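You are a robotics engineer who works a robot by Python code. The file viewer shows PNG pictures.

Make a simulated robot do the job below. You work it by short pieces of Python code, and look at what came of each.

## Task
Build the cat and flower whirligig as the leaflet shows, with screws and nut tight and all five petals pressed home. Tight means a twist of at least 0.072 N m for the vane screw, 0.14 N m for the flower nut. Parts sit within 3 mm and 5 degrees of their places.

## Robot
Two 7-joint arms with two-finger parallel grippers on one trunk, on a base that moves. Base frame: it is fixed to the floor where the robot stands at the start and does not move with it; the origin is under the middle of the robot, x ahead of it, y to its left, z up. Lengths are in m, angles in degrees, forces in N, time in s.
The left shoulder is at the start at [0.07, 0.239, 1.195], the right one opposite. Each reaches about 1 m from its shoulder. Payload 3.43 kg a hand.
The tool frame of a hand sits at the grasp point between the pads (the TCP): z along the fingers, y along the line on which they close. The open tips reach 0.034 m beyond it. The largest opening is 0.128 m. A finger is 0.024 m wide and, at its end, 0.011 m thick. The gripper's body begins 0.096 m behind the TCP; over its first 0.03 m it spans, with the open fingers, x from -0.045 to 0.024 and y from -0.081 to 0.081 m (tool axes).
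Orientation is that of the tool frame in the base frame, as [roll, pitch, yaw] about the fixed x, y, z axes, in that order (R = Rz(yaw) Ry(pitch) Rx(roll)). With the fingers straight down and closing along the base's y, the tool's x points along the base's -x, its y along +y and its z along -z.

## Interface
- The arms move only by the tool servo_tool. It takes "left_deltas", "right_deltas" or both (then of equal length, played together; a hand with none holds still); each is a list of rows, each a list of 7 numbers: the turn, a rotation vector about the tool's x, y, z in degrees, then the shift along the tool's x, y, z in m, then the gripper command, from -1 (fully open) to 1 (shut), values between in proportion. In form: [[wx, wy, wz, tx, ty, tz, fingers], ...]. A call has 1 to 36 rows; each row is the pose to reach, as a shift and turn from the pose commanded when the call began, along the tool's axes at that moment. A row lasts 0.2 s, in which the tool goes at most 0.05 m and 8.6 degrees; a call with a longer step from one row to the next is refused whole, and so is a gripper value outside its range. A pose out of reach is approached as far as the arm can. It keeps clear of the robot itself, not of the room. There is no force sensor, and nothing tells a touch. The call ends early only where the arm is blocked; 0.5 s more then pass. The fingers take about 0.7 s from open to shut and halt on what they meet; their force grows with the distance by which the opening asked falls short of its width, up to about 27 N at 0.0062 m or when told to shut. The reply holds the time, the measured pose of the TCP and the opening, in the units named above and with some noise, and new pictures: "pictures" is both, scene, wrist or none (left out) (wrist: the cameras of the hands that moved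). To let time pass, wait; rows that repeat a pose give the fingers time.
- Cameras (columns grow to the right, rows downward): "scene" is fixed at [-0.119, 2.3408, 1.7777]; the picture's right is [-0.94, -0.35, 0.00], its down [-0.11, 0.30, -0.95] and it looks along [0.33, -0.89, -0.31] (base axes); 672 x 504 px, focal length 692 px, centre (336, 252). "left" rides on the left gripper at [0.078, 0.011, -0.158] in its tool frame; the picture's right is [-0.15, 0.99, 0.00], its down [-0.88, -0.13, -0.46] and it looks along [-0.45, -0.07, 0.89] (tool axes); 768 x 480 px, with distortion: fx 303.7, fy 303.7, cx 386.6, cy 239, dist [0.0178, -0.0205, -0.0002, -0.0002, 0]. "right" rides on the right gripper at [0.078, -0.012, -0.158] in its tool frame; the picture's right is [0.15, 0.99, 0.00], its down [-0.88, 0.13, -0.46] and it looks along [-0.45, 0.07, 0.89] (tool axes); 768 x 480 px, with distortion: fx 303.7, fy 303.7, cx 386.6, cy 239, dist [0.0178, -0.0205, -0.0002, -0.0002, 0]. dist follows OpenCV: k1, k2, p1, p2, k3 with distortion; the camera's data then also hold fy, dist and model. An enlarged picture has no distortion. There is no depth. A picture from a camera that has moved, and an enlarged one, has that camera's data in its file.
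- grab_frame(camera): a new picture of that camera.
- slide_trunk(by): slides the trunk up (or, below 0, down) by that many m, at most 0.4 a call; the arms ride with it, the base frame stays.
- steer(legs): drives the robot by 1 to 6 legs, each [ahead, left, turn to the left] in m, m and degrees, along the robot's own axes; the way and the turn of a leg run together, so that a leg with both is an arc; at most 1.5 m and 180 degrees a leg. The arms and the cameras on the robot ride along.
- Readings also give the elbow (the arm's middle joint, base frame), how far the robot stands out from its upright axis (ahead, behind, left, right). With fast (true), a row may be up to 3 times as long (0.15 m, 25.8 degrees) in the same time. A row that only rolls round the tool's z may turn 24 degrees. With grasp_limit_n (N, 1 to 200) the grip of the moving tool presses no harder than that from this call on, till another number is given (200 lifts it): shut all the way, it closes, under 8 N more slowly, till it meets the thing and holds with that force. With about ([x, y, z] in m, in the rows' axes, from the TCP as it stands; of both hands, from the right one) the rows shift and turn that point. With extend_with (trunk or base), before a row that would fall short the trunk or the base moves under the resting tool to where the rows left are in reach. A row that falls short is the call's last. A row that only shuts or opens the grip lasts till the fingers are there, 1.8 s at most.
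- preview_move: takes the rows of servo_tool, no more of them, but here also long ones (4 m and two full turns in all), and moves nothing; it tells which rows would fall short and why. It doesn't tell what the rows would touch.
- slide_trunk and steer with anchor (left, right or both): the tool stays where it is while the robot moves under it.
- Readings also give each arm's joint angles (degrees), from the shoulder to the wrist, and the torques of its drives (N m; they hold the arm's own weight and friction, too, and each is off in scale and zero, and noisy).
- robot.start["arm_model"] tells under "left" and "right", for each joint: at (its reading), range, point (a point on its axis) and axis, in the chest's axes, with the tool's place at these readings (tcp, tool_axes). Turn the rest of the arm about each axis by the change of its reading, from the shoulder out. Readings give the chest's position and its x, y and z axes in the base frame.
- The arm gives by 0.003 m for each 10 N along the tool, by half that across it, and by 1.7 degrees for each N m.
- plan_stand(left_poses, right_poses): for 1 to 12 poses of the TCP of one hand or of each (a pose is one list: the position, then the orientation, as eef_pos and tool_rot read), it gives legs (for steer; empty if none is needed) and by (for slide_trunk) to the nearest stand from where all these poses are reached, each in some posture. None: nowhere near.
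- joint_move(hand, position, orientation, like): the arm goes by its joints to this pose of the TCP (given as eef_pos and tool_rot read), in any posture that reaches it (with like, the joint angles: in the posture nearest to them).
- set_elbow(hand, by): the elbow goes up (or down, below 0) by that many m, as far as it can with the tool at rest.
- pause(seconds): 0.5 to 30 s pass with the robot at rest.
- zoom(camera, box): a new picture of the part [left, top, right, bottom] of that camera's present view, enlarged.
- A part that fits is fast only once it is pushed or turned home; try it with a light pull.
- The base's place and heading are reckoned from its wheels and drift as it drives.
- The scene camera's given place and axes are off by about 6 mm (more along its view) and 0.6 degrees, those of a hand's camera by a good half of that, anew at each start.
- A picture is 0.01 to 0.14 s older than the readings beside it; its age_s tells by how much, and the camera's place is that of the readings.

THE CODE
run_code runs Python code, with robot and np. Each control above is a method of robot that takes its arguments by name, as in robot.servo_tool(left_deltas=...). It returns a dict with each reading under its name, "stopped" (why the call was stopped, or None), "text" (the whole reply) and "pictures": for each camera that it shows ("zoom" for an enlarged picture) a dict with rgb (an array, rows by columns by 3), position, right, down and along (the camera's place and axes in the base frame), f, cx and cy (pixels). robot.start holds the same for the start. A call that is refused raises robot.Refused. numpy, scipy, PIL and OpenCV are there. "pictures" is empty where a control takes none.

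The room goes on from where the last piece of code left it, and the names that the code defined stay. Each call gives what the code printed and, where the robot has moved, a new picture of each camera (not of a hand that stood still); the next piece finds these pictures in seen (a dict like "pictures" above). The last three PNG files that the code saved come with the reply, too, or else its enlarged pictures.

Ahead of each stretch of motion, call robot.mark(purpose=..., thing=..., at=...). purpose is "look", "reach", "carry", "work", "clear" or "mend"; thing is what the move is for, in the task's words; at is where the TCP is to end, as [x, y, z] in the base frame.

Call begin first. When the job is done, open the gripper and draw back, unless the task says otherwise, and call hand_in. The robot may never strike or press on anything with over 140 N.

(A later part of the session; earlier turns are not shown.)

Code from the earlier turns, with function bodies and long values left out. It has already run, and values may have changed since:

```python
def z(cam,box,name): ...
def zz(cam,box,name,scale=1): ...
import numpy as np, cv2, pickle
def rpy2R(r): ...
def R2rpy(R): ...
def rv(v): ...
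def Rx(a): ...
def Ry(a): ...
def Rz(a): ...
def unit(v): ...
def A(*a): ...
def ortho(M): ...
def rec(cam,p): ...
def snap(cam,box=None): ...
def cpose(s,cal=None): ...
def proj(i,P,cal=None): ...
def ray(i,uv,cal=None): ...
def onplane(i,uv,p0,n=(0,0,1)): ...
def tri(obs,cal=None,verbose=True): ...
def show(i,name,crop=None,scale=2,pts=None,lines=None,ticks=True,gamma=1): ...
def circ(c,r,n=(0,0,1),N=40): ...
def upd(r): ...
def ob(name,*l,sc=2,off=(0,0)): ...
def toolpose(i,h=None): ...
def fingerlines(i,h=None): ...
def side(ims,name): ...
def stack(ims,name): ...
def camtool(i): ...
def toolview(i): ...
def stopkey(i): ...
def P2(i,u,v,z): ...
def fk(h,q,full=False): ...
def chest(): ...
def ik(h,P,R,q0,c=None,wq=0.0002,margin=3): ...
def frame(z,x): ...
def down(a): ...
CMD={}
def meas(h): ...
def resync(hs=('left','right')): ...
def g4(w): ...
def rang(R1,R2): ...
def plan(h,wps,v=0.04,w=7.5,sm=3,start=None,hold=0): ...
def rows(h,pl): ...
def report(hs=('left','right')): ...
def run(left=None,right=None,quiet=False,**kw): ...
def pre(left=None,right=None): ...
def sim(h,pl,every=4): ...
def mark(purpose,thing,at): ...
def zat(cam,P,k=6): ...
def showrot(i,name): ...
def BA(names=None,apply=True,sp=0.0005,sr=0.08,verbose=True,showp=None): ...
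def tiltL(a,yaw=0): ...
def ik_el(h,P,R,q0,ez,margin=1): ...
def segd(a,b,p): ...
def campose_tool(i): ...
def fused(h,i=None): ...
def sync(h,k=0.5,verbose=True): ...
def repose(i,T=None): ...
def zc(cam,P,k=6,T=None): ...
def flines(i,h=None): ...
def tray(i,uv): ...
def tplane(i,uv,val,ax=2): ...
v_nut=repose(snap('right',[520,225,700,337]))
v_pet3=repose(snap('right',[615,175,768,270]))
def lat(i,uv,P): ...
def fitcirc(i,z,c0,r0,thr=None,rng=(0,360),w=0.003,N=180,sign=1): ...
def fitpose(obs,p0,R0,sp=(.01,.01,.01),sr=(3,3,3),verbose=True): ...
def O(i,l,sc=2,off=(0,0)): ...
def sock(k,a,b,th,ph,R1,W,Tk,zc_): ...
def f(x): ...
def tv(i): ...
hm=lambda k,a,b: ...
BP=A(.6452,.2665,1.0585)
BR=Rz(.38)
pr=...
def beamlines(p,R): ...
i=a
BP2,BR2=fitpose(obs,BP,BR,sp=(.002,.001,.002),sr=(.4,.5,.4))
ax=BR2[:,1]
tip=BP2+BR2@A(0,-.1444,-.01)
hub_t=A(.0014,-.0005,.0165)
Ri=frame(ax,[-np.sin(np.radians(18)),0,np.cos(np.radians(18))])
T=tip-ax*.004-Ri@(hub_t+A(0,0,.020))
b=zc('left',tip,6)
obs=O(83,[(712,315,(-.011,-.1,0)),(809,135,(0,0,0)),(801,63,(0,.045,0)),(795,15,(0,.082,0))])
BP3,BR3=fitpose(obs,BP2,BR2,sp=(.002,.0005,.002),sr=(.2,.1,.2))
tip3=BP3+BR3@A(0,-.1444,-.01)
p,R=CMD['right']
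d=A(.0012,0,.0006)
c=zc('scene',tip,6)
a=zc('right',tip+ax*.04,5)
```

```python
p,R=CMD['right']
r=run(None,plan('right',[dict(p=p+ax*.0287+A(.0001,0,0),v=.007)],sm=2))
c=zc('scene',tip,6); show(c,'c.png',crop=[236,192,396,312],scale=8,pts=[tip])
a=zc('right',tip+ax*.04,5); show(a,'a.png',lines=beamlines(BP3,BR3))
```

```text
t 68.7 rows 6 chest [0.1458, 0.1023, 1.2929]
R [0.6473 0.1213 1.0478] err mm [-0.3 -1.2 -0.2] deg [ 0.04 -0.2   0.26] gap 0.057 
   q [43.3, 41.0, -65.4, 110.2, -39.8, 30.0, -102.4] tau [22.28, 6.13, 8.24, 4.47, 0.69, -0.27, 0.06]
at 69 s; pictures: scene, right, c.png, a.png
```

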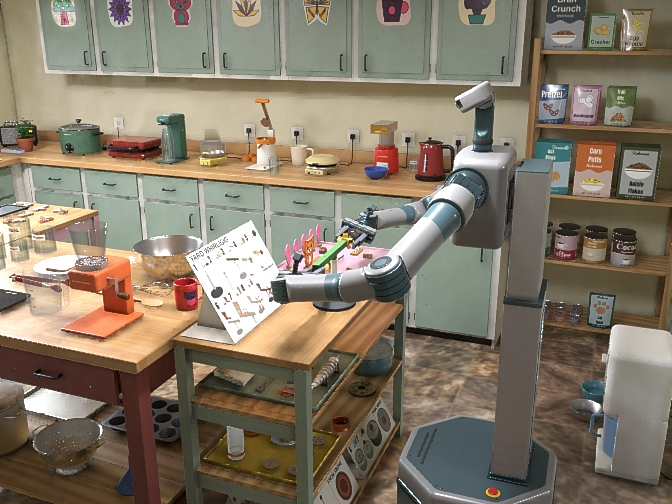

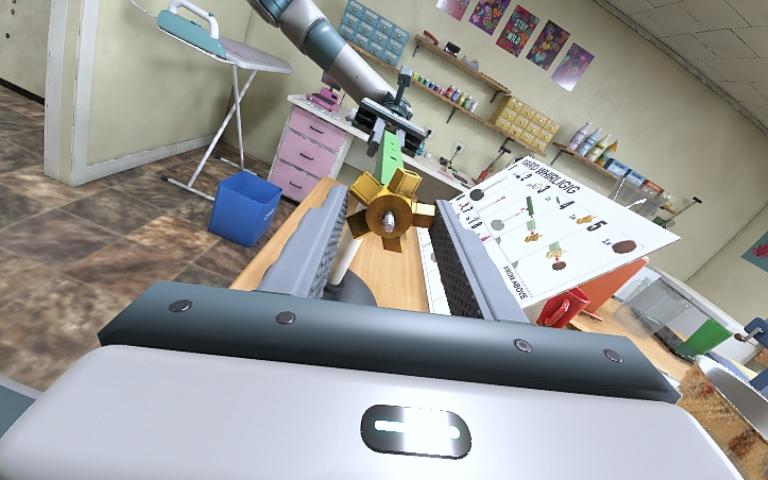

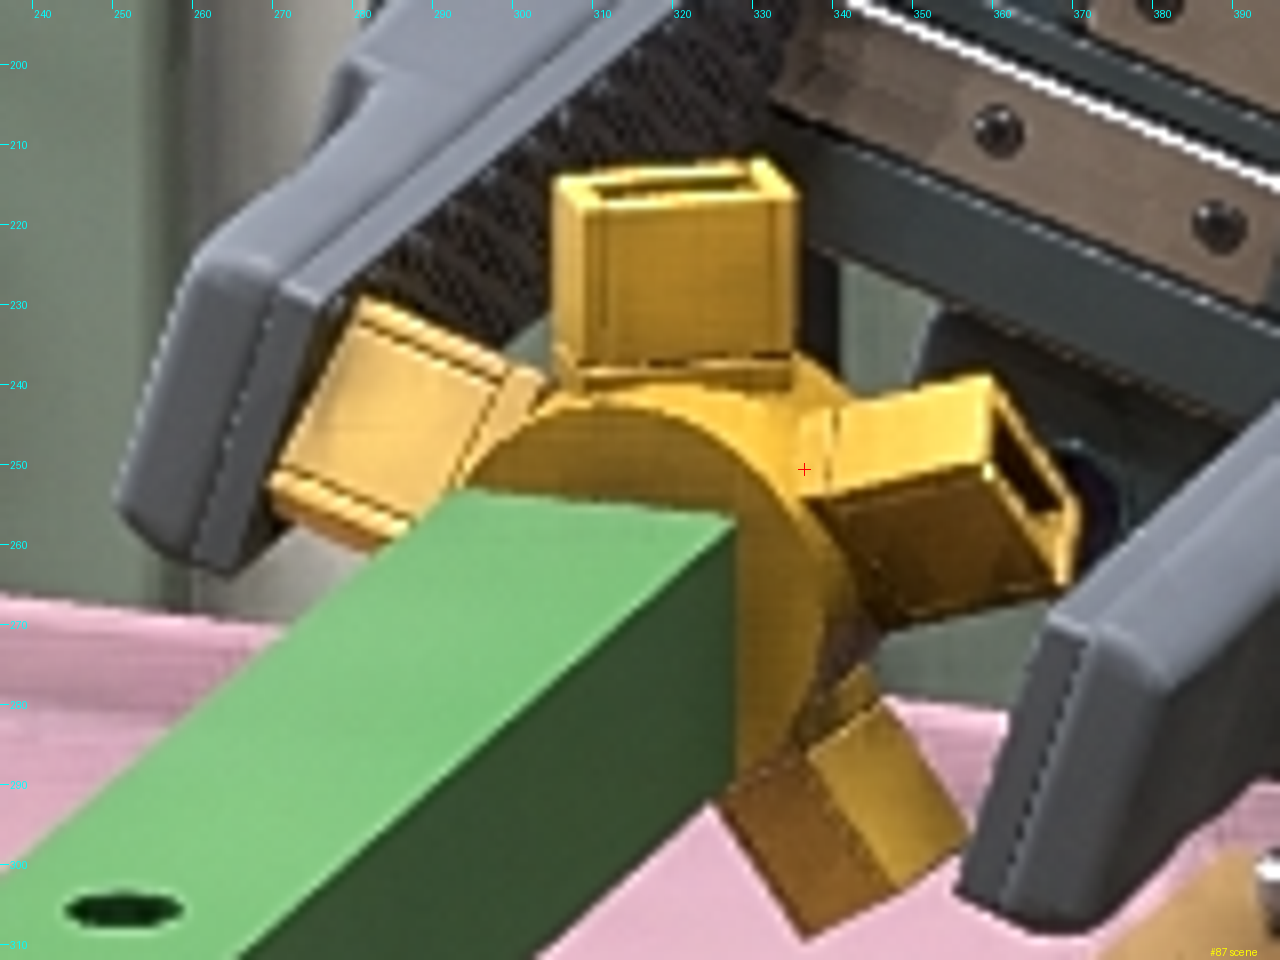

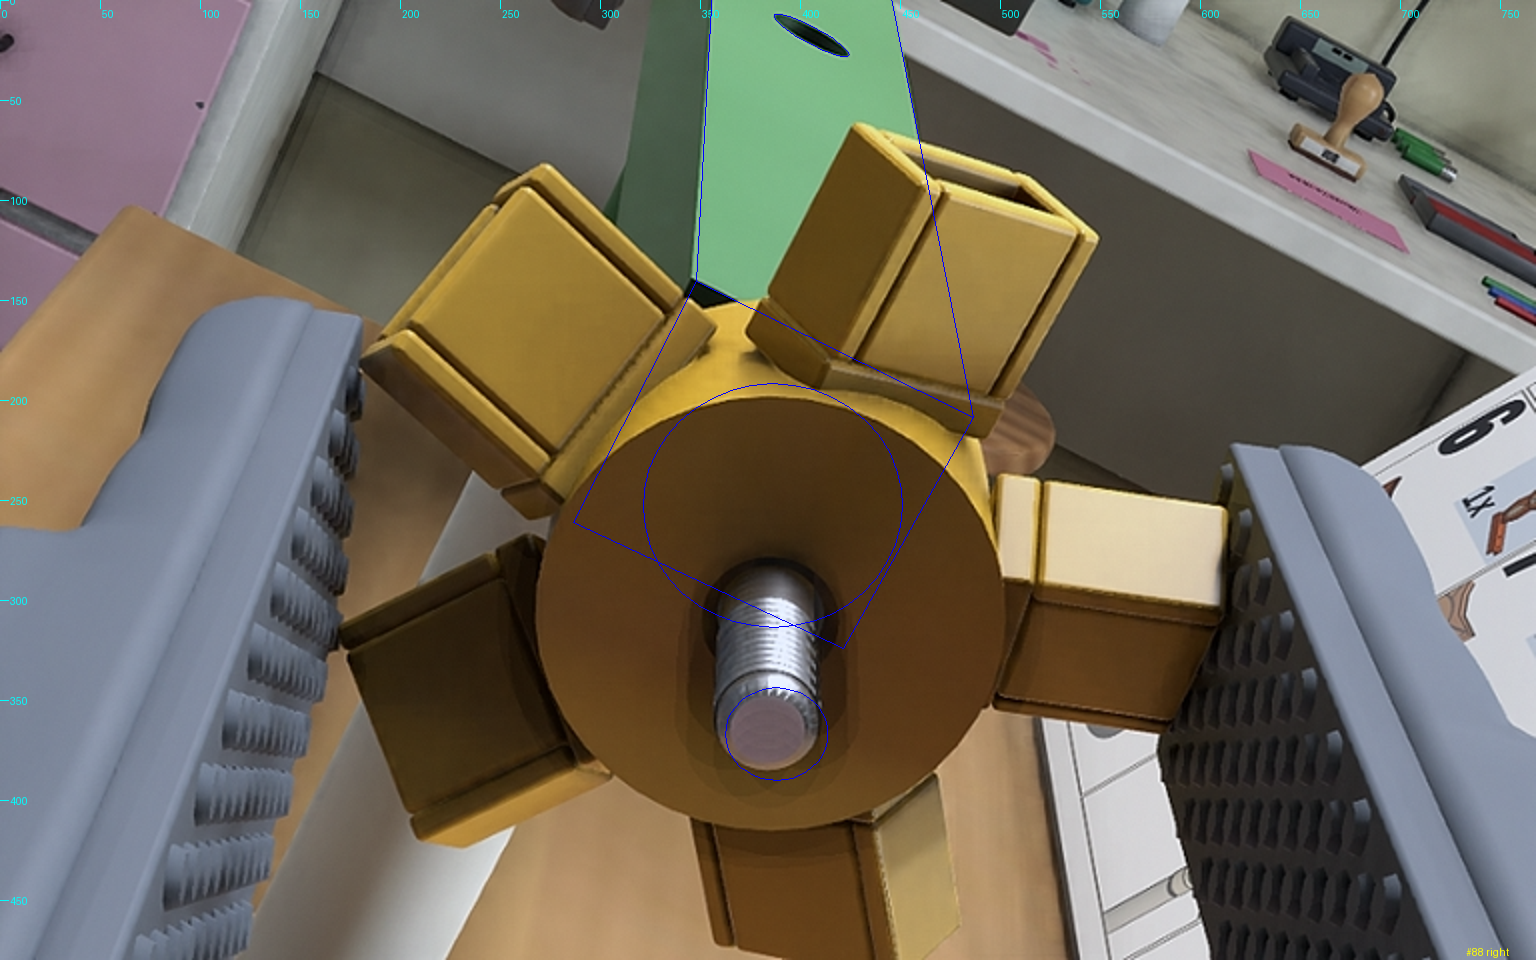

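```python
AXP=CMD['right'][0]+CMD['right'][1]@tplane(88,(767/2,731/2),-.0003); print('axle tip in right cmd frame',AXP, BP3+BR3@A(0,-.1444,-.01))
N0=A(.8745,-.2225,.866)
def nutlines(c,r=.018,h1=.017,h2=.024,r2=.013): return [circ(c,r),circ(c+A(0,0,h1),r),circ(c+A(0,0,h2),r2)]
side([show(76,None,crop=[200,100,620,420],lines=nutlines(N0),scale=1.8),show(v_nut,None,crop=[60,40,480,360],lines=nutlines(N0),scale=1.8)],'a.png')
show(v_nut,'b.png'); show(v_pet3,'c.png')
```

```text
axle tip in right cmd frame [0.6464 0.1222 1.0493] [0.647  0.1223 1.0493]
at 69 s; pictures: a.png, b.png, c.png
```

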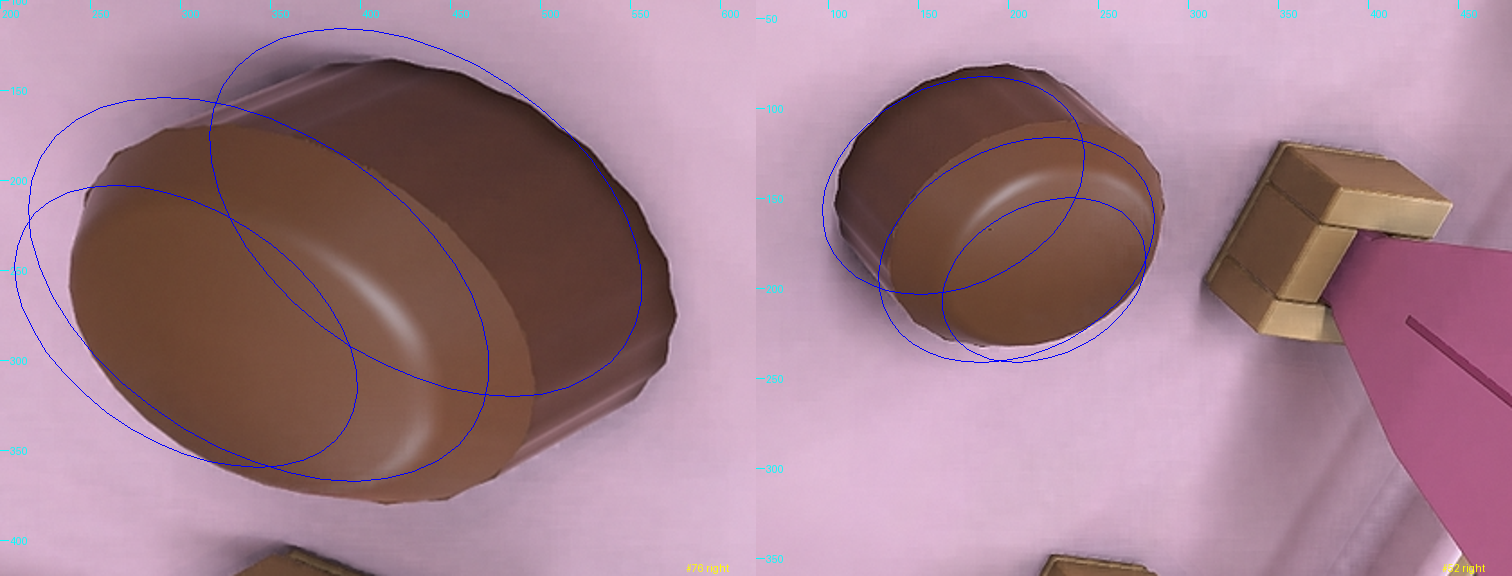

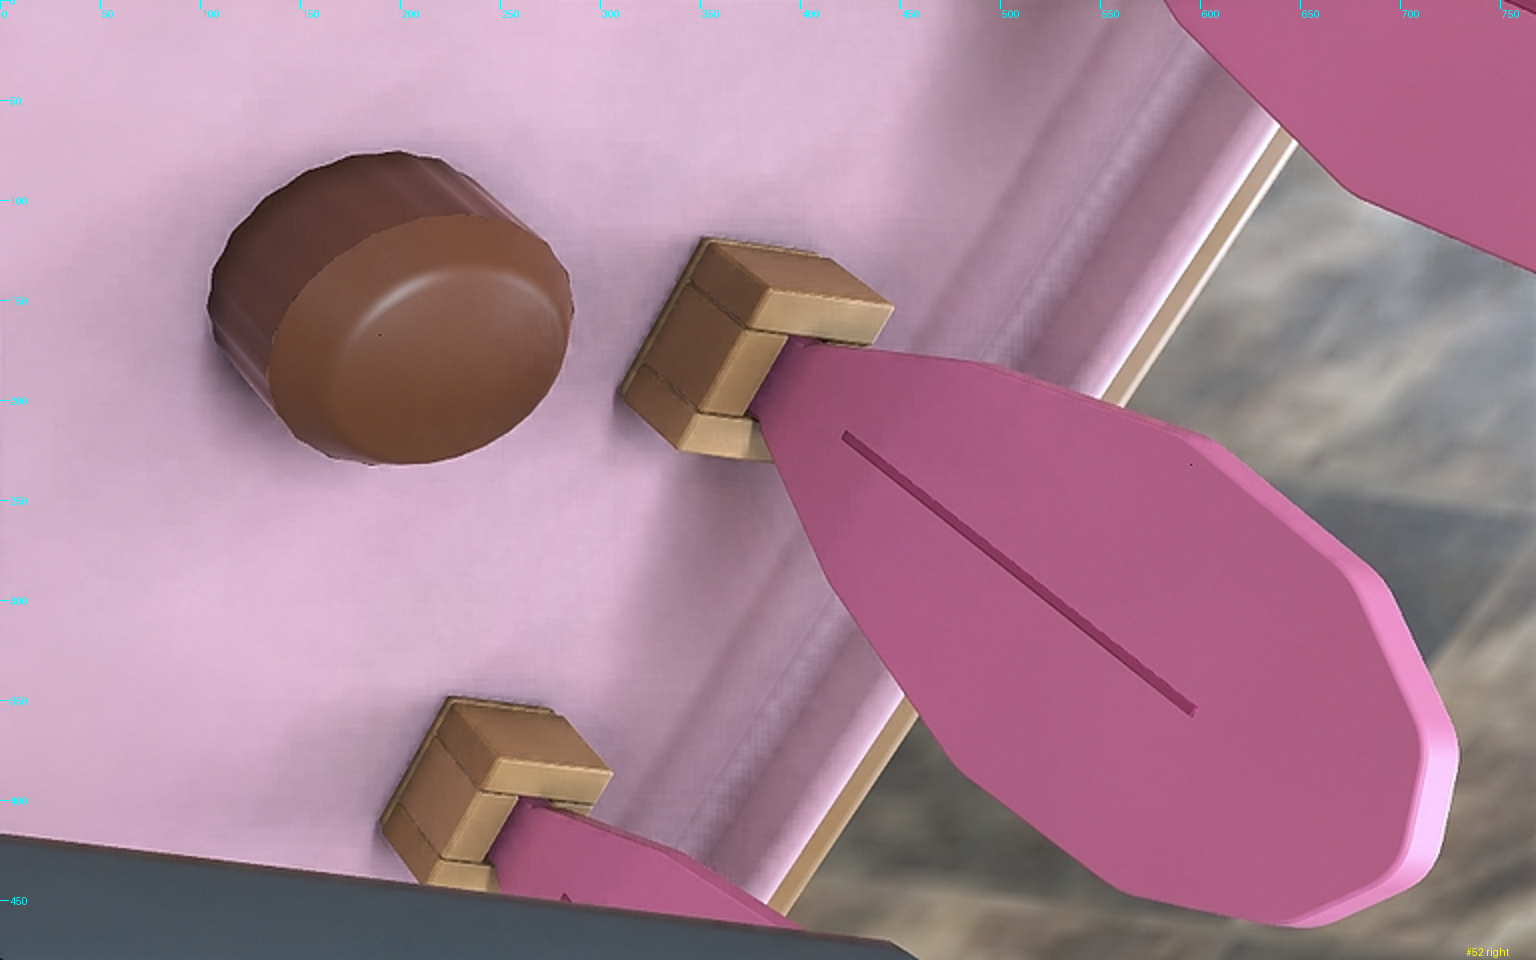

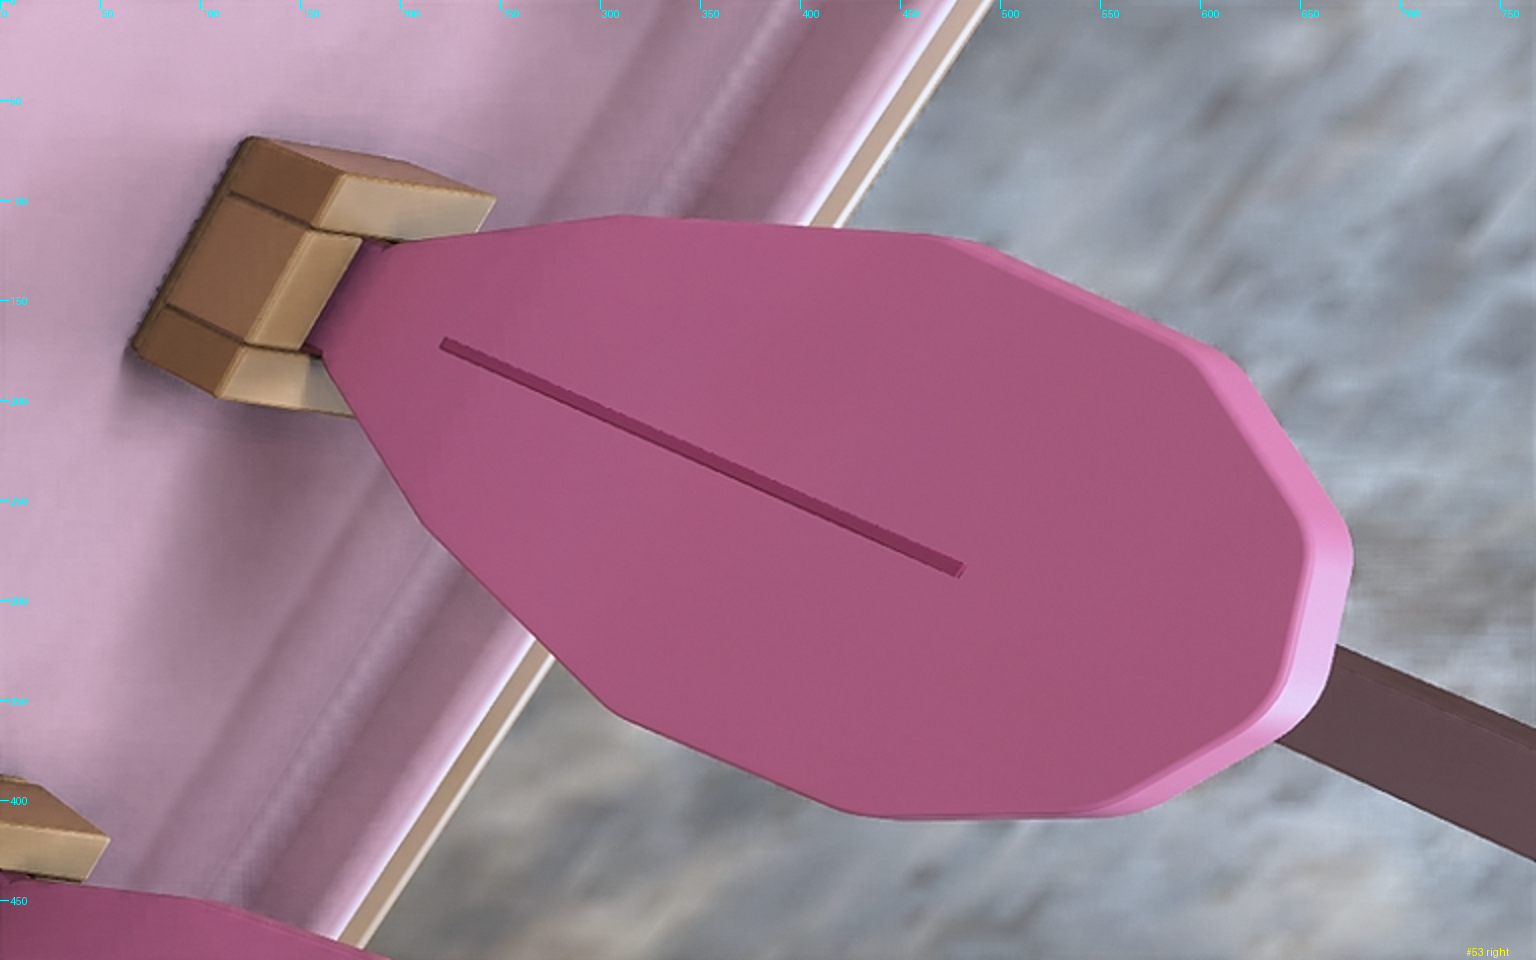

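```python
rb=tri([(53,(445/2,342/2)),(41,(511/2,549/2))]); rt=tri([(53,(962/2,570/2)),(41,(422/2,326/2))])
nx=A(1,-.027,0)
print('top',onplane(53,(1298/2,600/2),rt,nx),'holder top',onplane(53,(341/2,175/2),rt-A(.0075,0,0),nx),onplane(53,(217/2,398/2),rt-A(.0075,0,0),nx))
for uv in[(390,247),(620,216),(940,236),(1190,350),(1303,535),(1275,680),(1100,805),(860,815),(615,712),(425,525),(323,355)]: print(np.round((onplane(53,(uv[0]/2,uv[1]/2),rt,nx)-rb)*1e3,1),end=' ')
p,R=CMD['right']
mark('clear','hub',p-ax*.055)
run(None,plan('right',[dict(p=p+ax*.0006,n=1),dict(g=g4(.068),n=2),dict(p=p-ax*.055,v=.025)],sm=1.3),quiet=True)
c=zc('scene',tip,6); show(c,'c.png',crop=[236,192,396,312],scale=6,pts=[tip])
v_ax=zc('right',tip+ax*.02,5); show(v_ax,'b.png',lines=beamlines(BP3,BR3))
pr=plan('right',[dict(p=[.72,-.08,1.07],R=frame([0,.8,-.6],[-.7,.4,.55])),dict(p=[.865,-.215,1.06],R=down(180),g=g4(.052)),dict(p=[.876,-.219,.965],v=.03)],v=.04,w=8,sm=3)
sim('right',pr); pre(None,pr)
```

```text
[ 0.9273 -0.1464  0.8922] miss mm [1.61 1.61]
  [ 0.9295 -0.1464  0.9419] miss mm [1.65 1.65]
top [ 0.9297 -0.1391  0.9603] holder top [ 0.9223 -0.1352  0.8752] [ 0.9216 -0.1593  0.8757]
[  2.3   5.  -15.5] [ 2.6 15.2  4.4] [ 2.8 22.4 30.4] [ 2.8 20.6 51.6] [ 2.5 11.4 65.7] [ 2.2  1.6 70.2] [  1.9 -11.7  66.2] [  1.6 -20.9  52.6] [  1.6 -23.3  30.5] [  1.7 -16.8   4.3] [  2.   -6.9 -15.8] 0 [0.65  0.063 1.049] [  41.   46.  -60.  109.  -37.   37. -105.] 0.000 0.0 [ 0.43 -0.43  1.07]
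4 [ 0.691 -0.02   1.061] [  56.   54.  -66.  106.  -50.   50. -102.] 0.000 0.0 [ 0.45 -0.47  1.15]
8 [ 0.746 -0.104  1.068] [  71.   53.  -70.   96.  -64.   70. -109.] 0.000 0.0 [ 0.48 -0.46  1.21]
12 [ 0.812 -0.166  1.064] [  82.   44.  -77.   80.  -78.   89. -129.] 0.000 0.0 [ 0.54 -0.41  1.25]
16 [ 0.866 -0.215  1.035] [  85.   38.  -85.   71.  -93.   91. -146.] 0.000 0.0 [ 0.57 -0.37  1.27]
20 [ 0.876 -0.219  0.965] [  80.   36.  -86.   67.  -96.   85. -149.] 0.000 0.0 [ 0.57 -0.36  1.23]
21 rows: every row is in reach
at 71 s; pictures: scene, right, c.png, b.png
```

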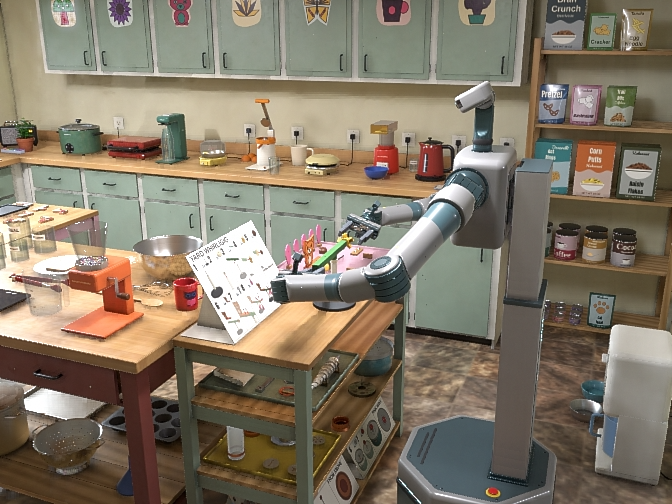

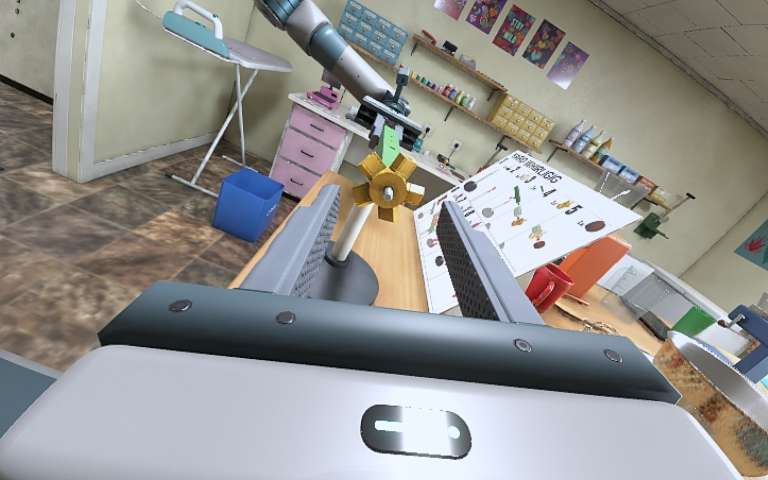

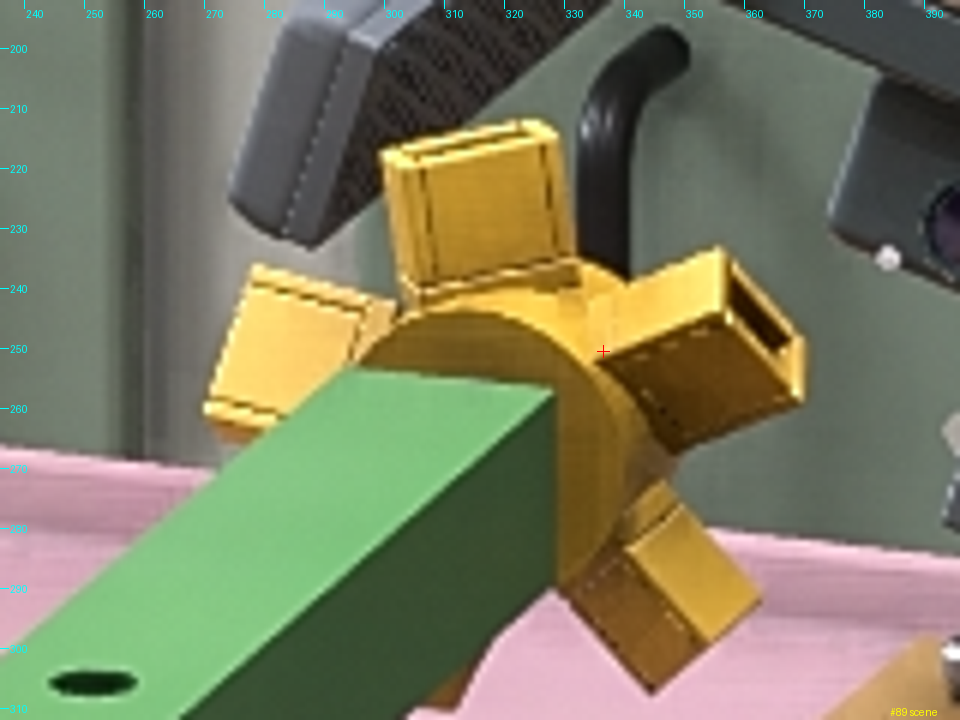

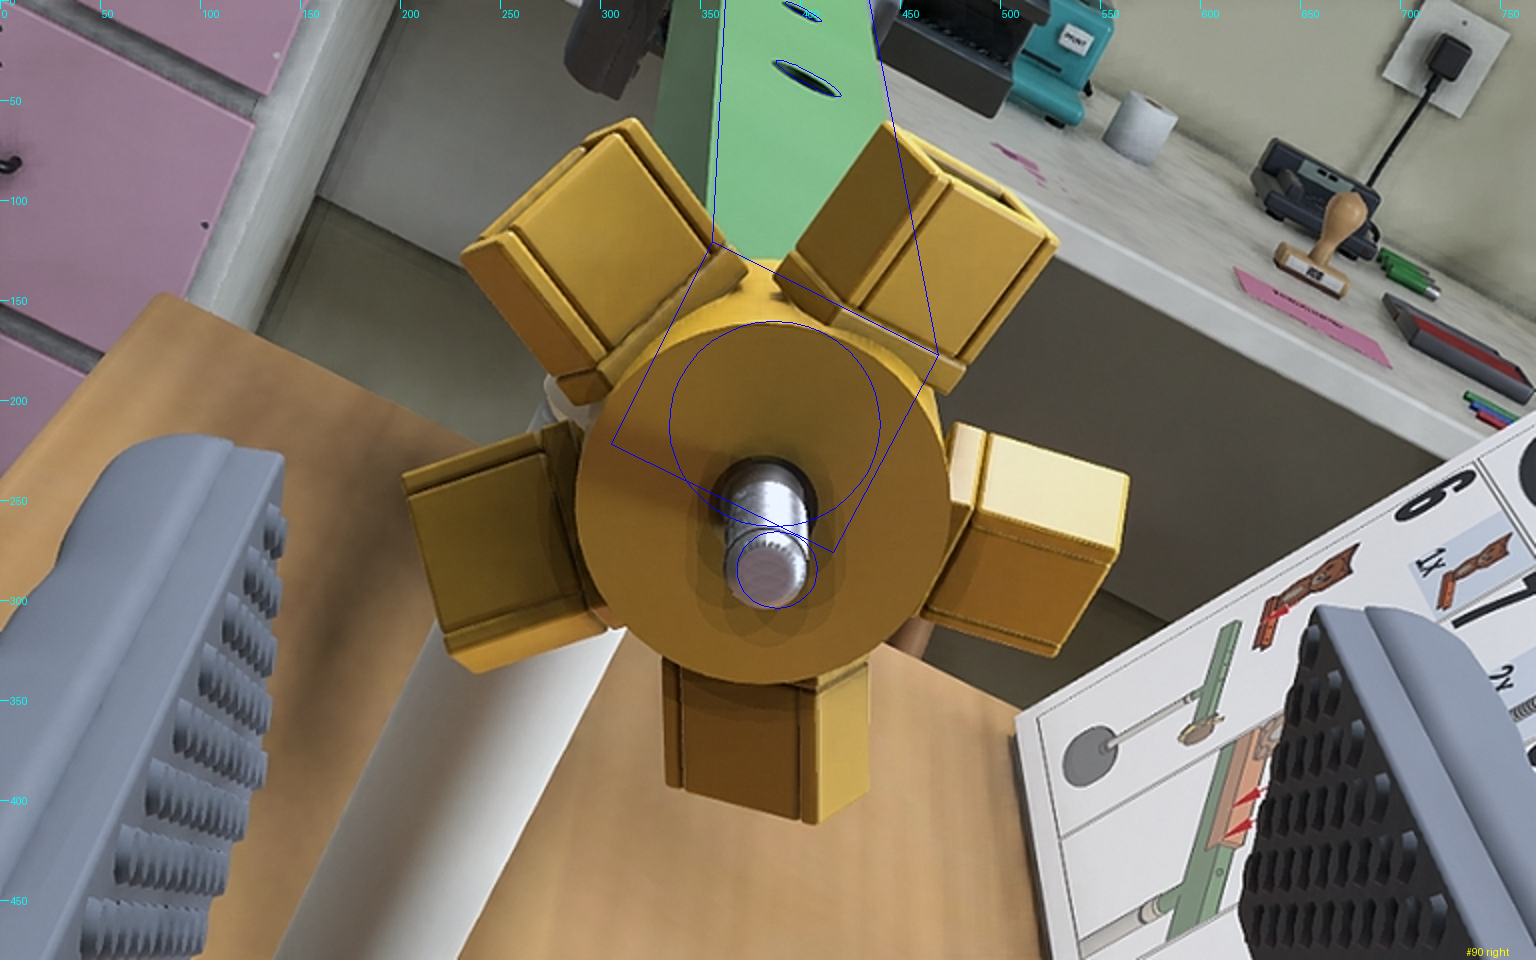

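```python
mark('reach','flower nut',[.876,-.219,.902])
r=run(None,pr)
sync('right',.7)
N0=A(.876,-.219,.866)
a=zc('right',N0+A(0,0,.01),6); show(a,'a.png',lines=nutlines(N0,h1=.016,h2=.022)+flines(a))
```

```text
t 75.3 rows 21 chest [0.1474, 0.103, 1.2892]
R [ 0.8763 -0.2196  0.9642] err mm [ 0.3 -0.6 -0.8] deg [-0.1  0.  -0.1] gap 0.0528 
   q [80.7, 37.1, -86.1, 69.1, -96.5, 85.7, -147.8] tau [29.87, 1.79, 8.18, 0.76, 0.01, 0.31, 0.05]
sync right [0.77 0.17 0.26] [-0.16  0.01 -0.08]
at 75 s; pictures: scene, right, a.png
```

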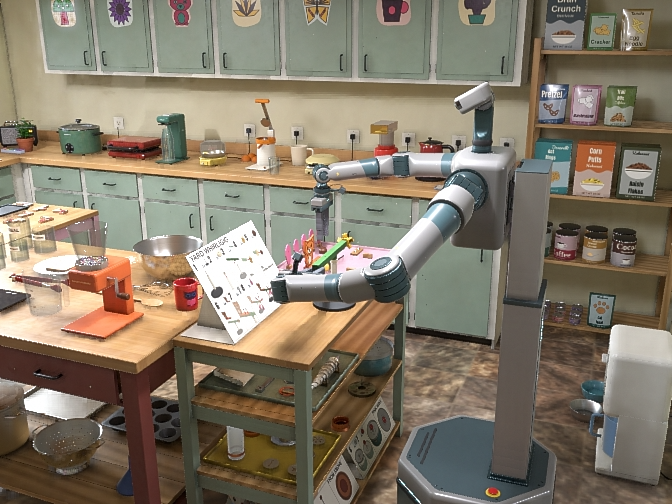

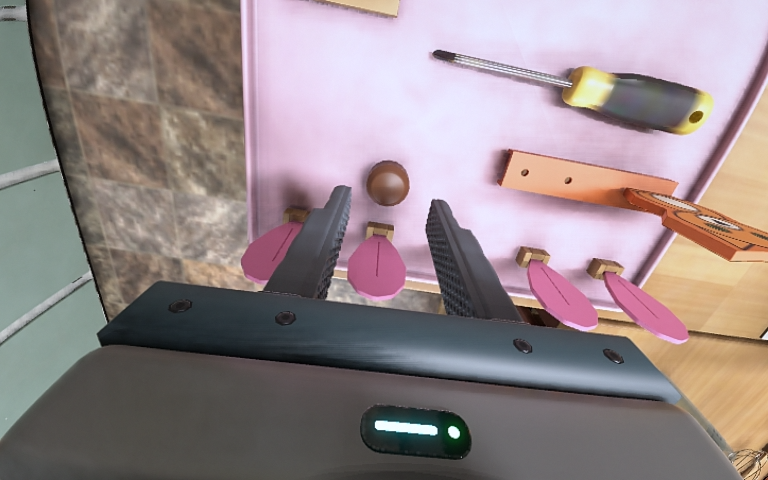

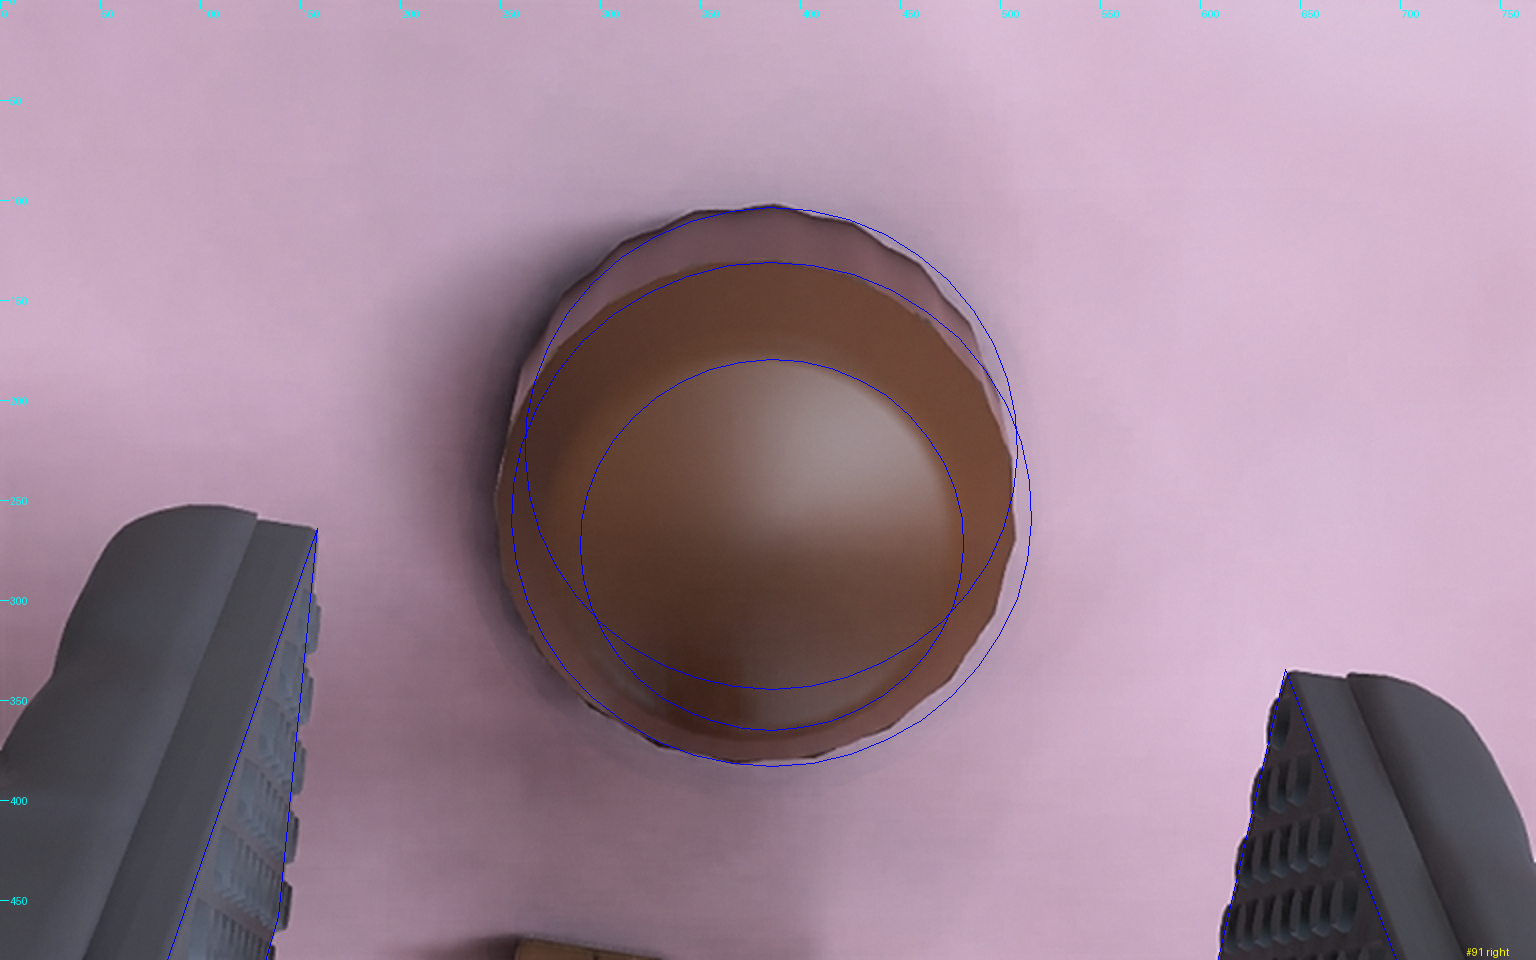

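```python
v_p4=repose(snap('right',[310,215,460,309])); v_p12=repose(snap('right',[500,235,700,360])); v_p5=repose(snap('right',[215,200,363,292])); v_sd=repose(snap('right',[425,20,725,208])); v_sdt=repose(snap('right',[420,25,548,105])); v_cat=repose(snap('right',[490,135,768,280]))
print(v_p4,v_p12,v_p5,v_sd,v_sdt,v_cat)
T=A(.8759,-.2201,.9025)
pr=plan('right',[dict(p=T+A(0,0,.025),R=down(180),v=.02),dict(p=T,v=.012,g=g4(.046))],sm=2); pr+=[(T,down(180),1.0)]*4
r=run(None,pr,grasp_limit_n=20)
mark('carry','flower nut',[.6465,.089,1.049])
r=run(None,plan('right',[dict(p=T+A(0,0,.025),v=.01)],sm=1.5))
sync('right',.3)
N1=A(.8759,-.2201,.866+.025)
a=zc('right',N1+A(0,0,.01),6); show(a,'a.png',lines=nutlines(N1,h1=.016,h2=.022)+flines(a))
```

```text
92 93 94 95 96 97
t 78.1 rows 10 chest [0.1474, 0.103, 1.2892]
R [ 0.8739 -0.2211  0.9017] err mm [-2.  -1.  -0.8] deg [-0.1 -0.1 -0.1] gap 0.0344 
   q [75.9, 36.0, -87.1, 66.2, -98.6, 80.3, -149.1] tau [30.45, 1.33, 7.56, 1.25, 0.16, 0.35, 0.02]
t 79.3 rows 4 chest [0.1474, 0.103, 1.2892]
R [ 0.8753 -0.2213  0.9279] err mm [-0.6 -1.2  0.4] deg [-0.  -0.1 -0.1] gap 0.0344 
   q [77.8, 36.7, -86.6, 67.7, -97.8, 82.4, -148.5] tau [31.06, 1.47, 7.86, 1.15, 0.07, 0.47, 0.06]
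sync right [-0.05 -0.82  0.46] [-0.11 -0.11 -0.03]
at 79 s; pictures: scene, right, a.png
```

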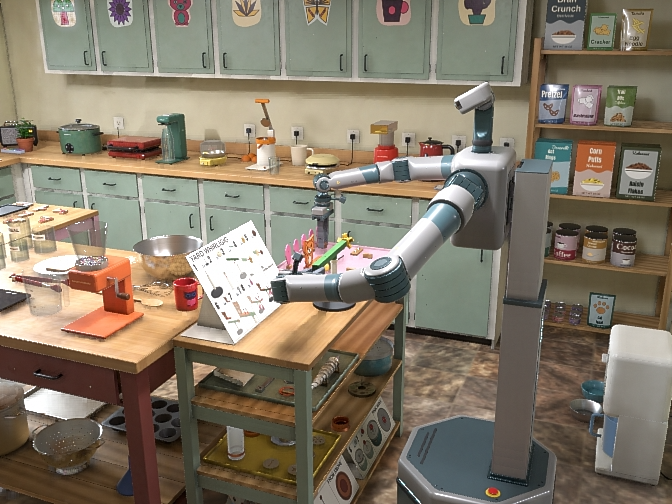

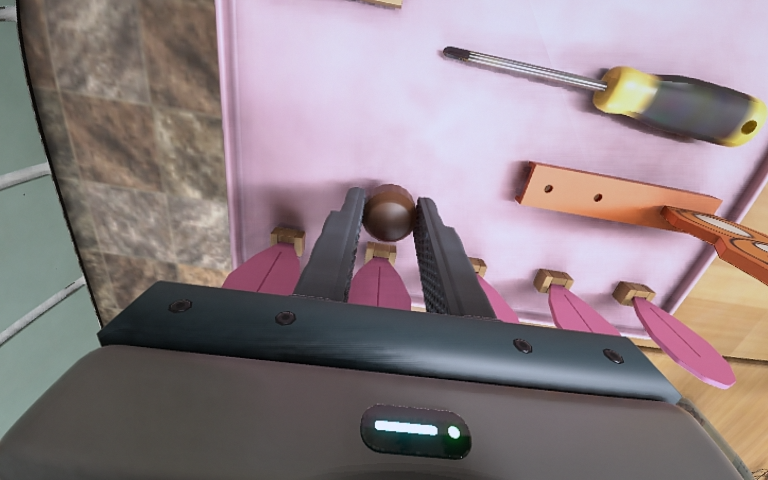

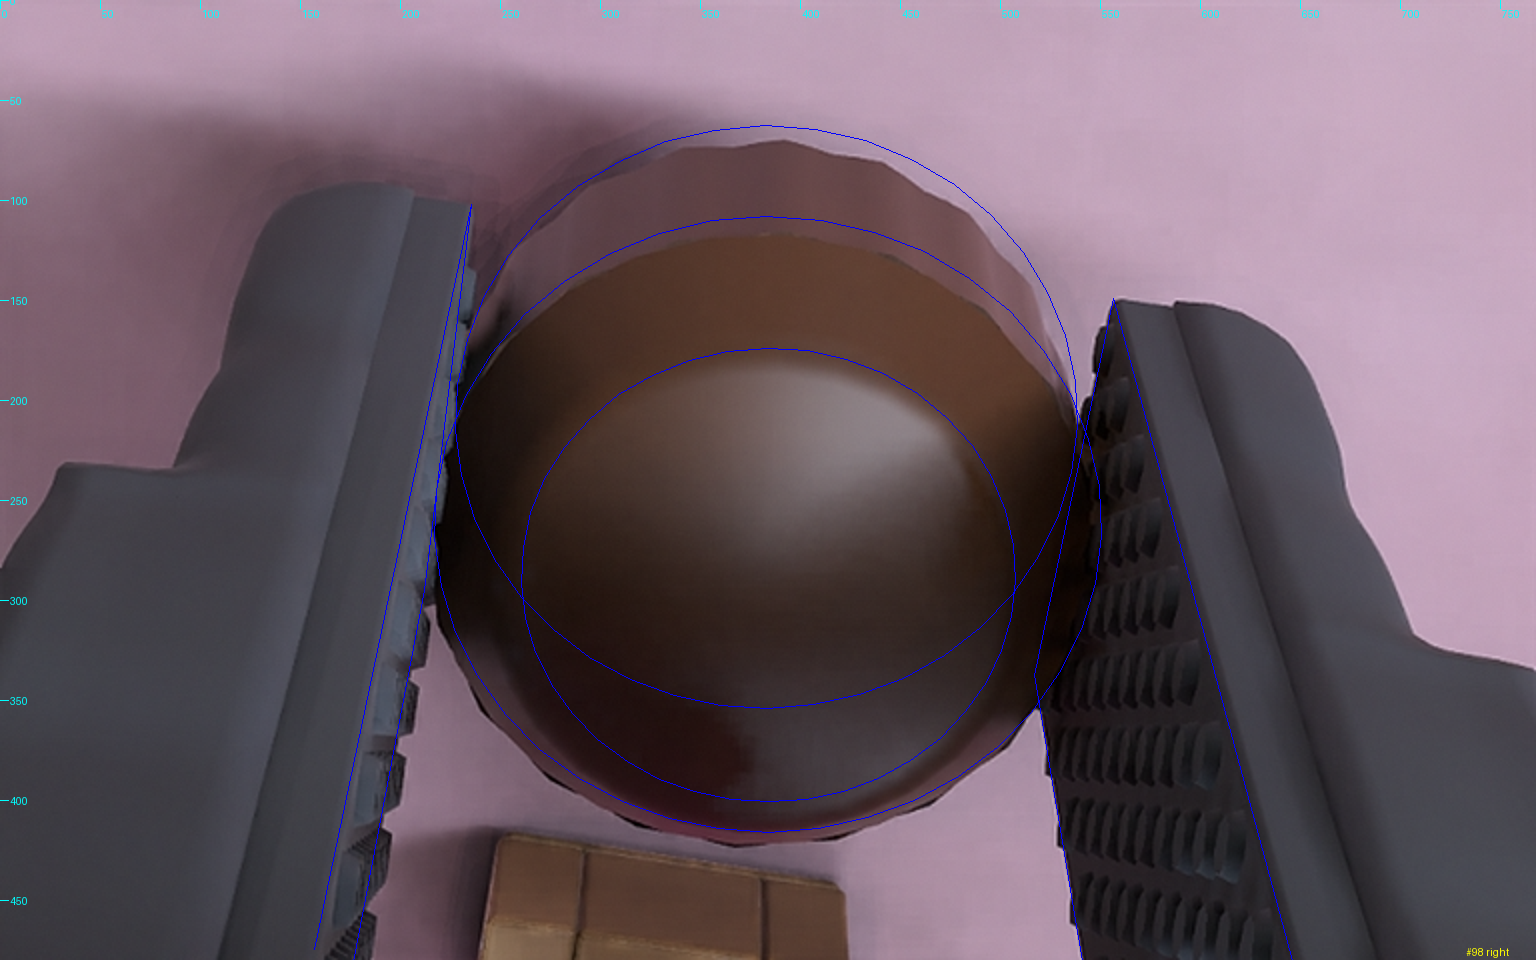

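```python
nut_t=A(-.0008,-.0001,.0365)
ax=unit(A(-.006,1,-.003)); tipw=A(.6460,.1222,1.0490)
def Rn(a): return frame(ax,[np.sin(np.radians(a)),0,np.cos(np.radians(a))])
Ri=Rn(-75)
T=tipw-ax*.010-Ri@nut_t
p,R=CMD['right']
pr=plan('right',[dict(p=[.868,-.218,1.03],v=.03),dict(p=[.76,-.12,1.07],R=frame([0,.6,-.8],[-1,0,.1])),dict(p=T-ax*.06,R=Ri),dict(p=T,v=.02)],v=.04,w=8,sm=3)
sim('right',pr); pre(None,pr)
```

```text
0 [ 0.875 -0.22   0.933] [  78.   36.  -87.   66.  -97.   83. -150.] 0.000 0.0 [ 0.57 -0.36  1.22]
4 [ 0.86  -0.21   1.023] [  84.   40.  -84.   74.  -93.   89. -146.] 0.000 0.0 [ 0.56 -0.38  1.26]
8 [ 0.776 -0.134  1.063] [  76.   51.  -72.   93.  -74.   77. -138.] 0.000 0.0 [ 0.5  -0.45  1.23]
12 [ 0.704 -0.053  1.06 ] [  57.   56.  -63.  104.  -54.   55. -145.] 0.000 0.0 [ 0.44 -0.47  1.16]
16 [0.648 0.026 1.05 ] [  36.   49.  -53.  109.  -38.   42. -160.] 0.000 0.0 [ 0.41 -0.44  1.06]
20 [0.646 0.076 1.049] [  38.   44.  -57.  110.  -41.   37. -158.] 0.000 0.0 [ 0.43 -0.42  1.04]
21 rows: every row is in reach
at 79 s; pictures: scene
```

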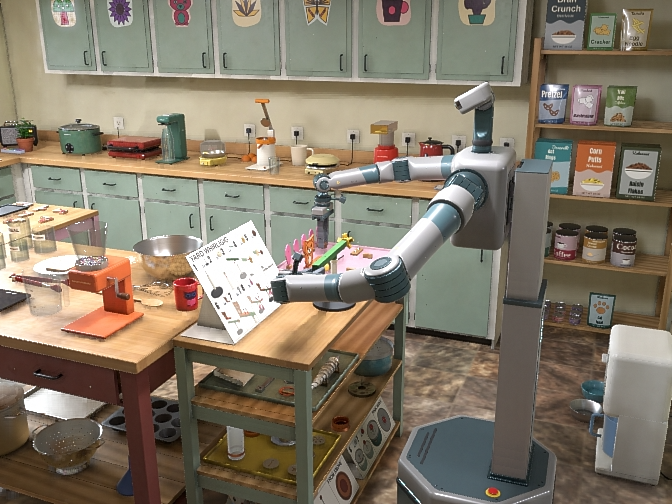

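```python
r=run(None,pr)
sync('right',.5)
BPw=A(.6452,.2666,1.0585); BRw=frame(np.cross(unit(np.cross(ax,[0,0,1])),ax),np.cross(ax,[0,0,1]))
a=zc('right',tipw+ax*.03,5); show(a,'a.png',lines=beamlines(BPw,BRw))
c=zc('scene',tipw,6); show(c,'c.png',crop=[256,192,416,312],scale=8,pts=[tipw])
b=zc('left',tipw,6); show(b,'b.png',crop=[234,110,534,340],scale=4.5,pts=[tipw]); print(a,b,c)
```

```text
t 84.0 rows 21 chest [0.1456, 0.1034, 1.2922]
R [0.6448 0.0756 1.0502] err mm [-0.7 -0.1  0.8] deg [ 0.17  0.1  -0.04] gap 0.0344 
   q [35.7, 43.8, -54.3, 111.0, -43.8, 37.6, -155.6] tau [19.03, 6.81, 6.68, 4.85, 0.86, 0.09, 0.11]
sync right [-0.74 -0.21  0.64] [ 0.13  0.04 -0.05]
99 101 100
at 84 s; pictures: scene, right, a.png, c.png, b.png
```

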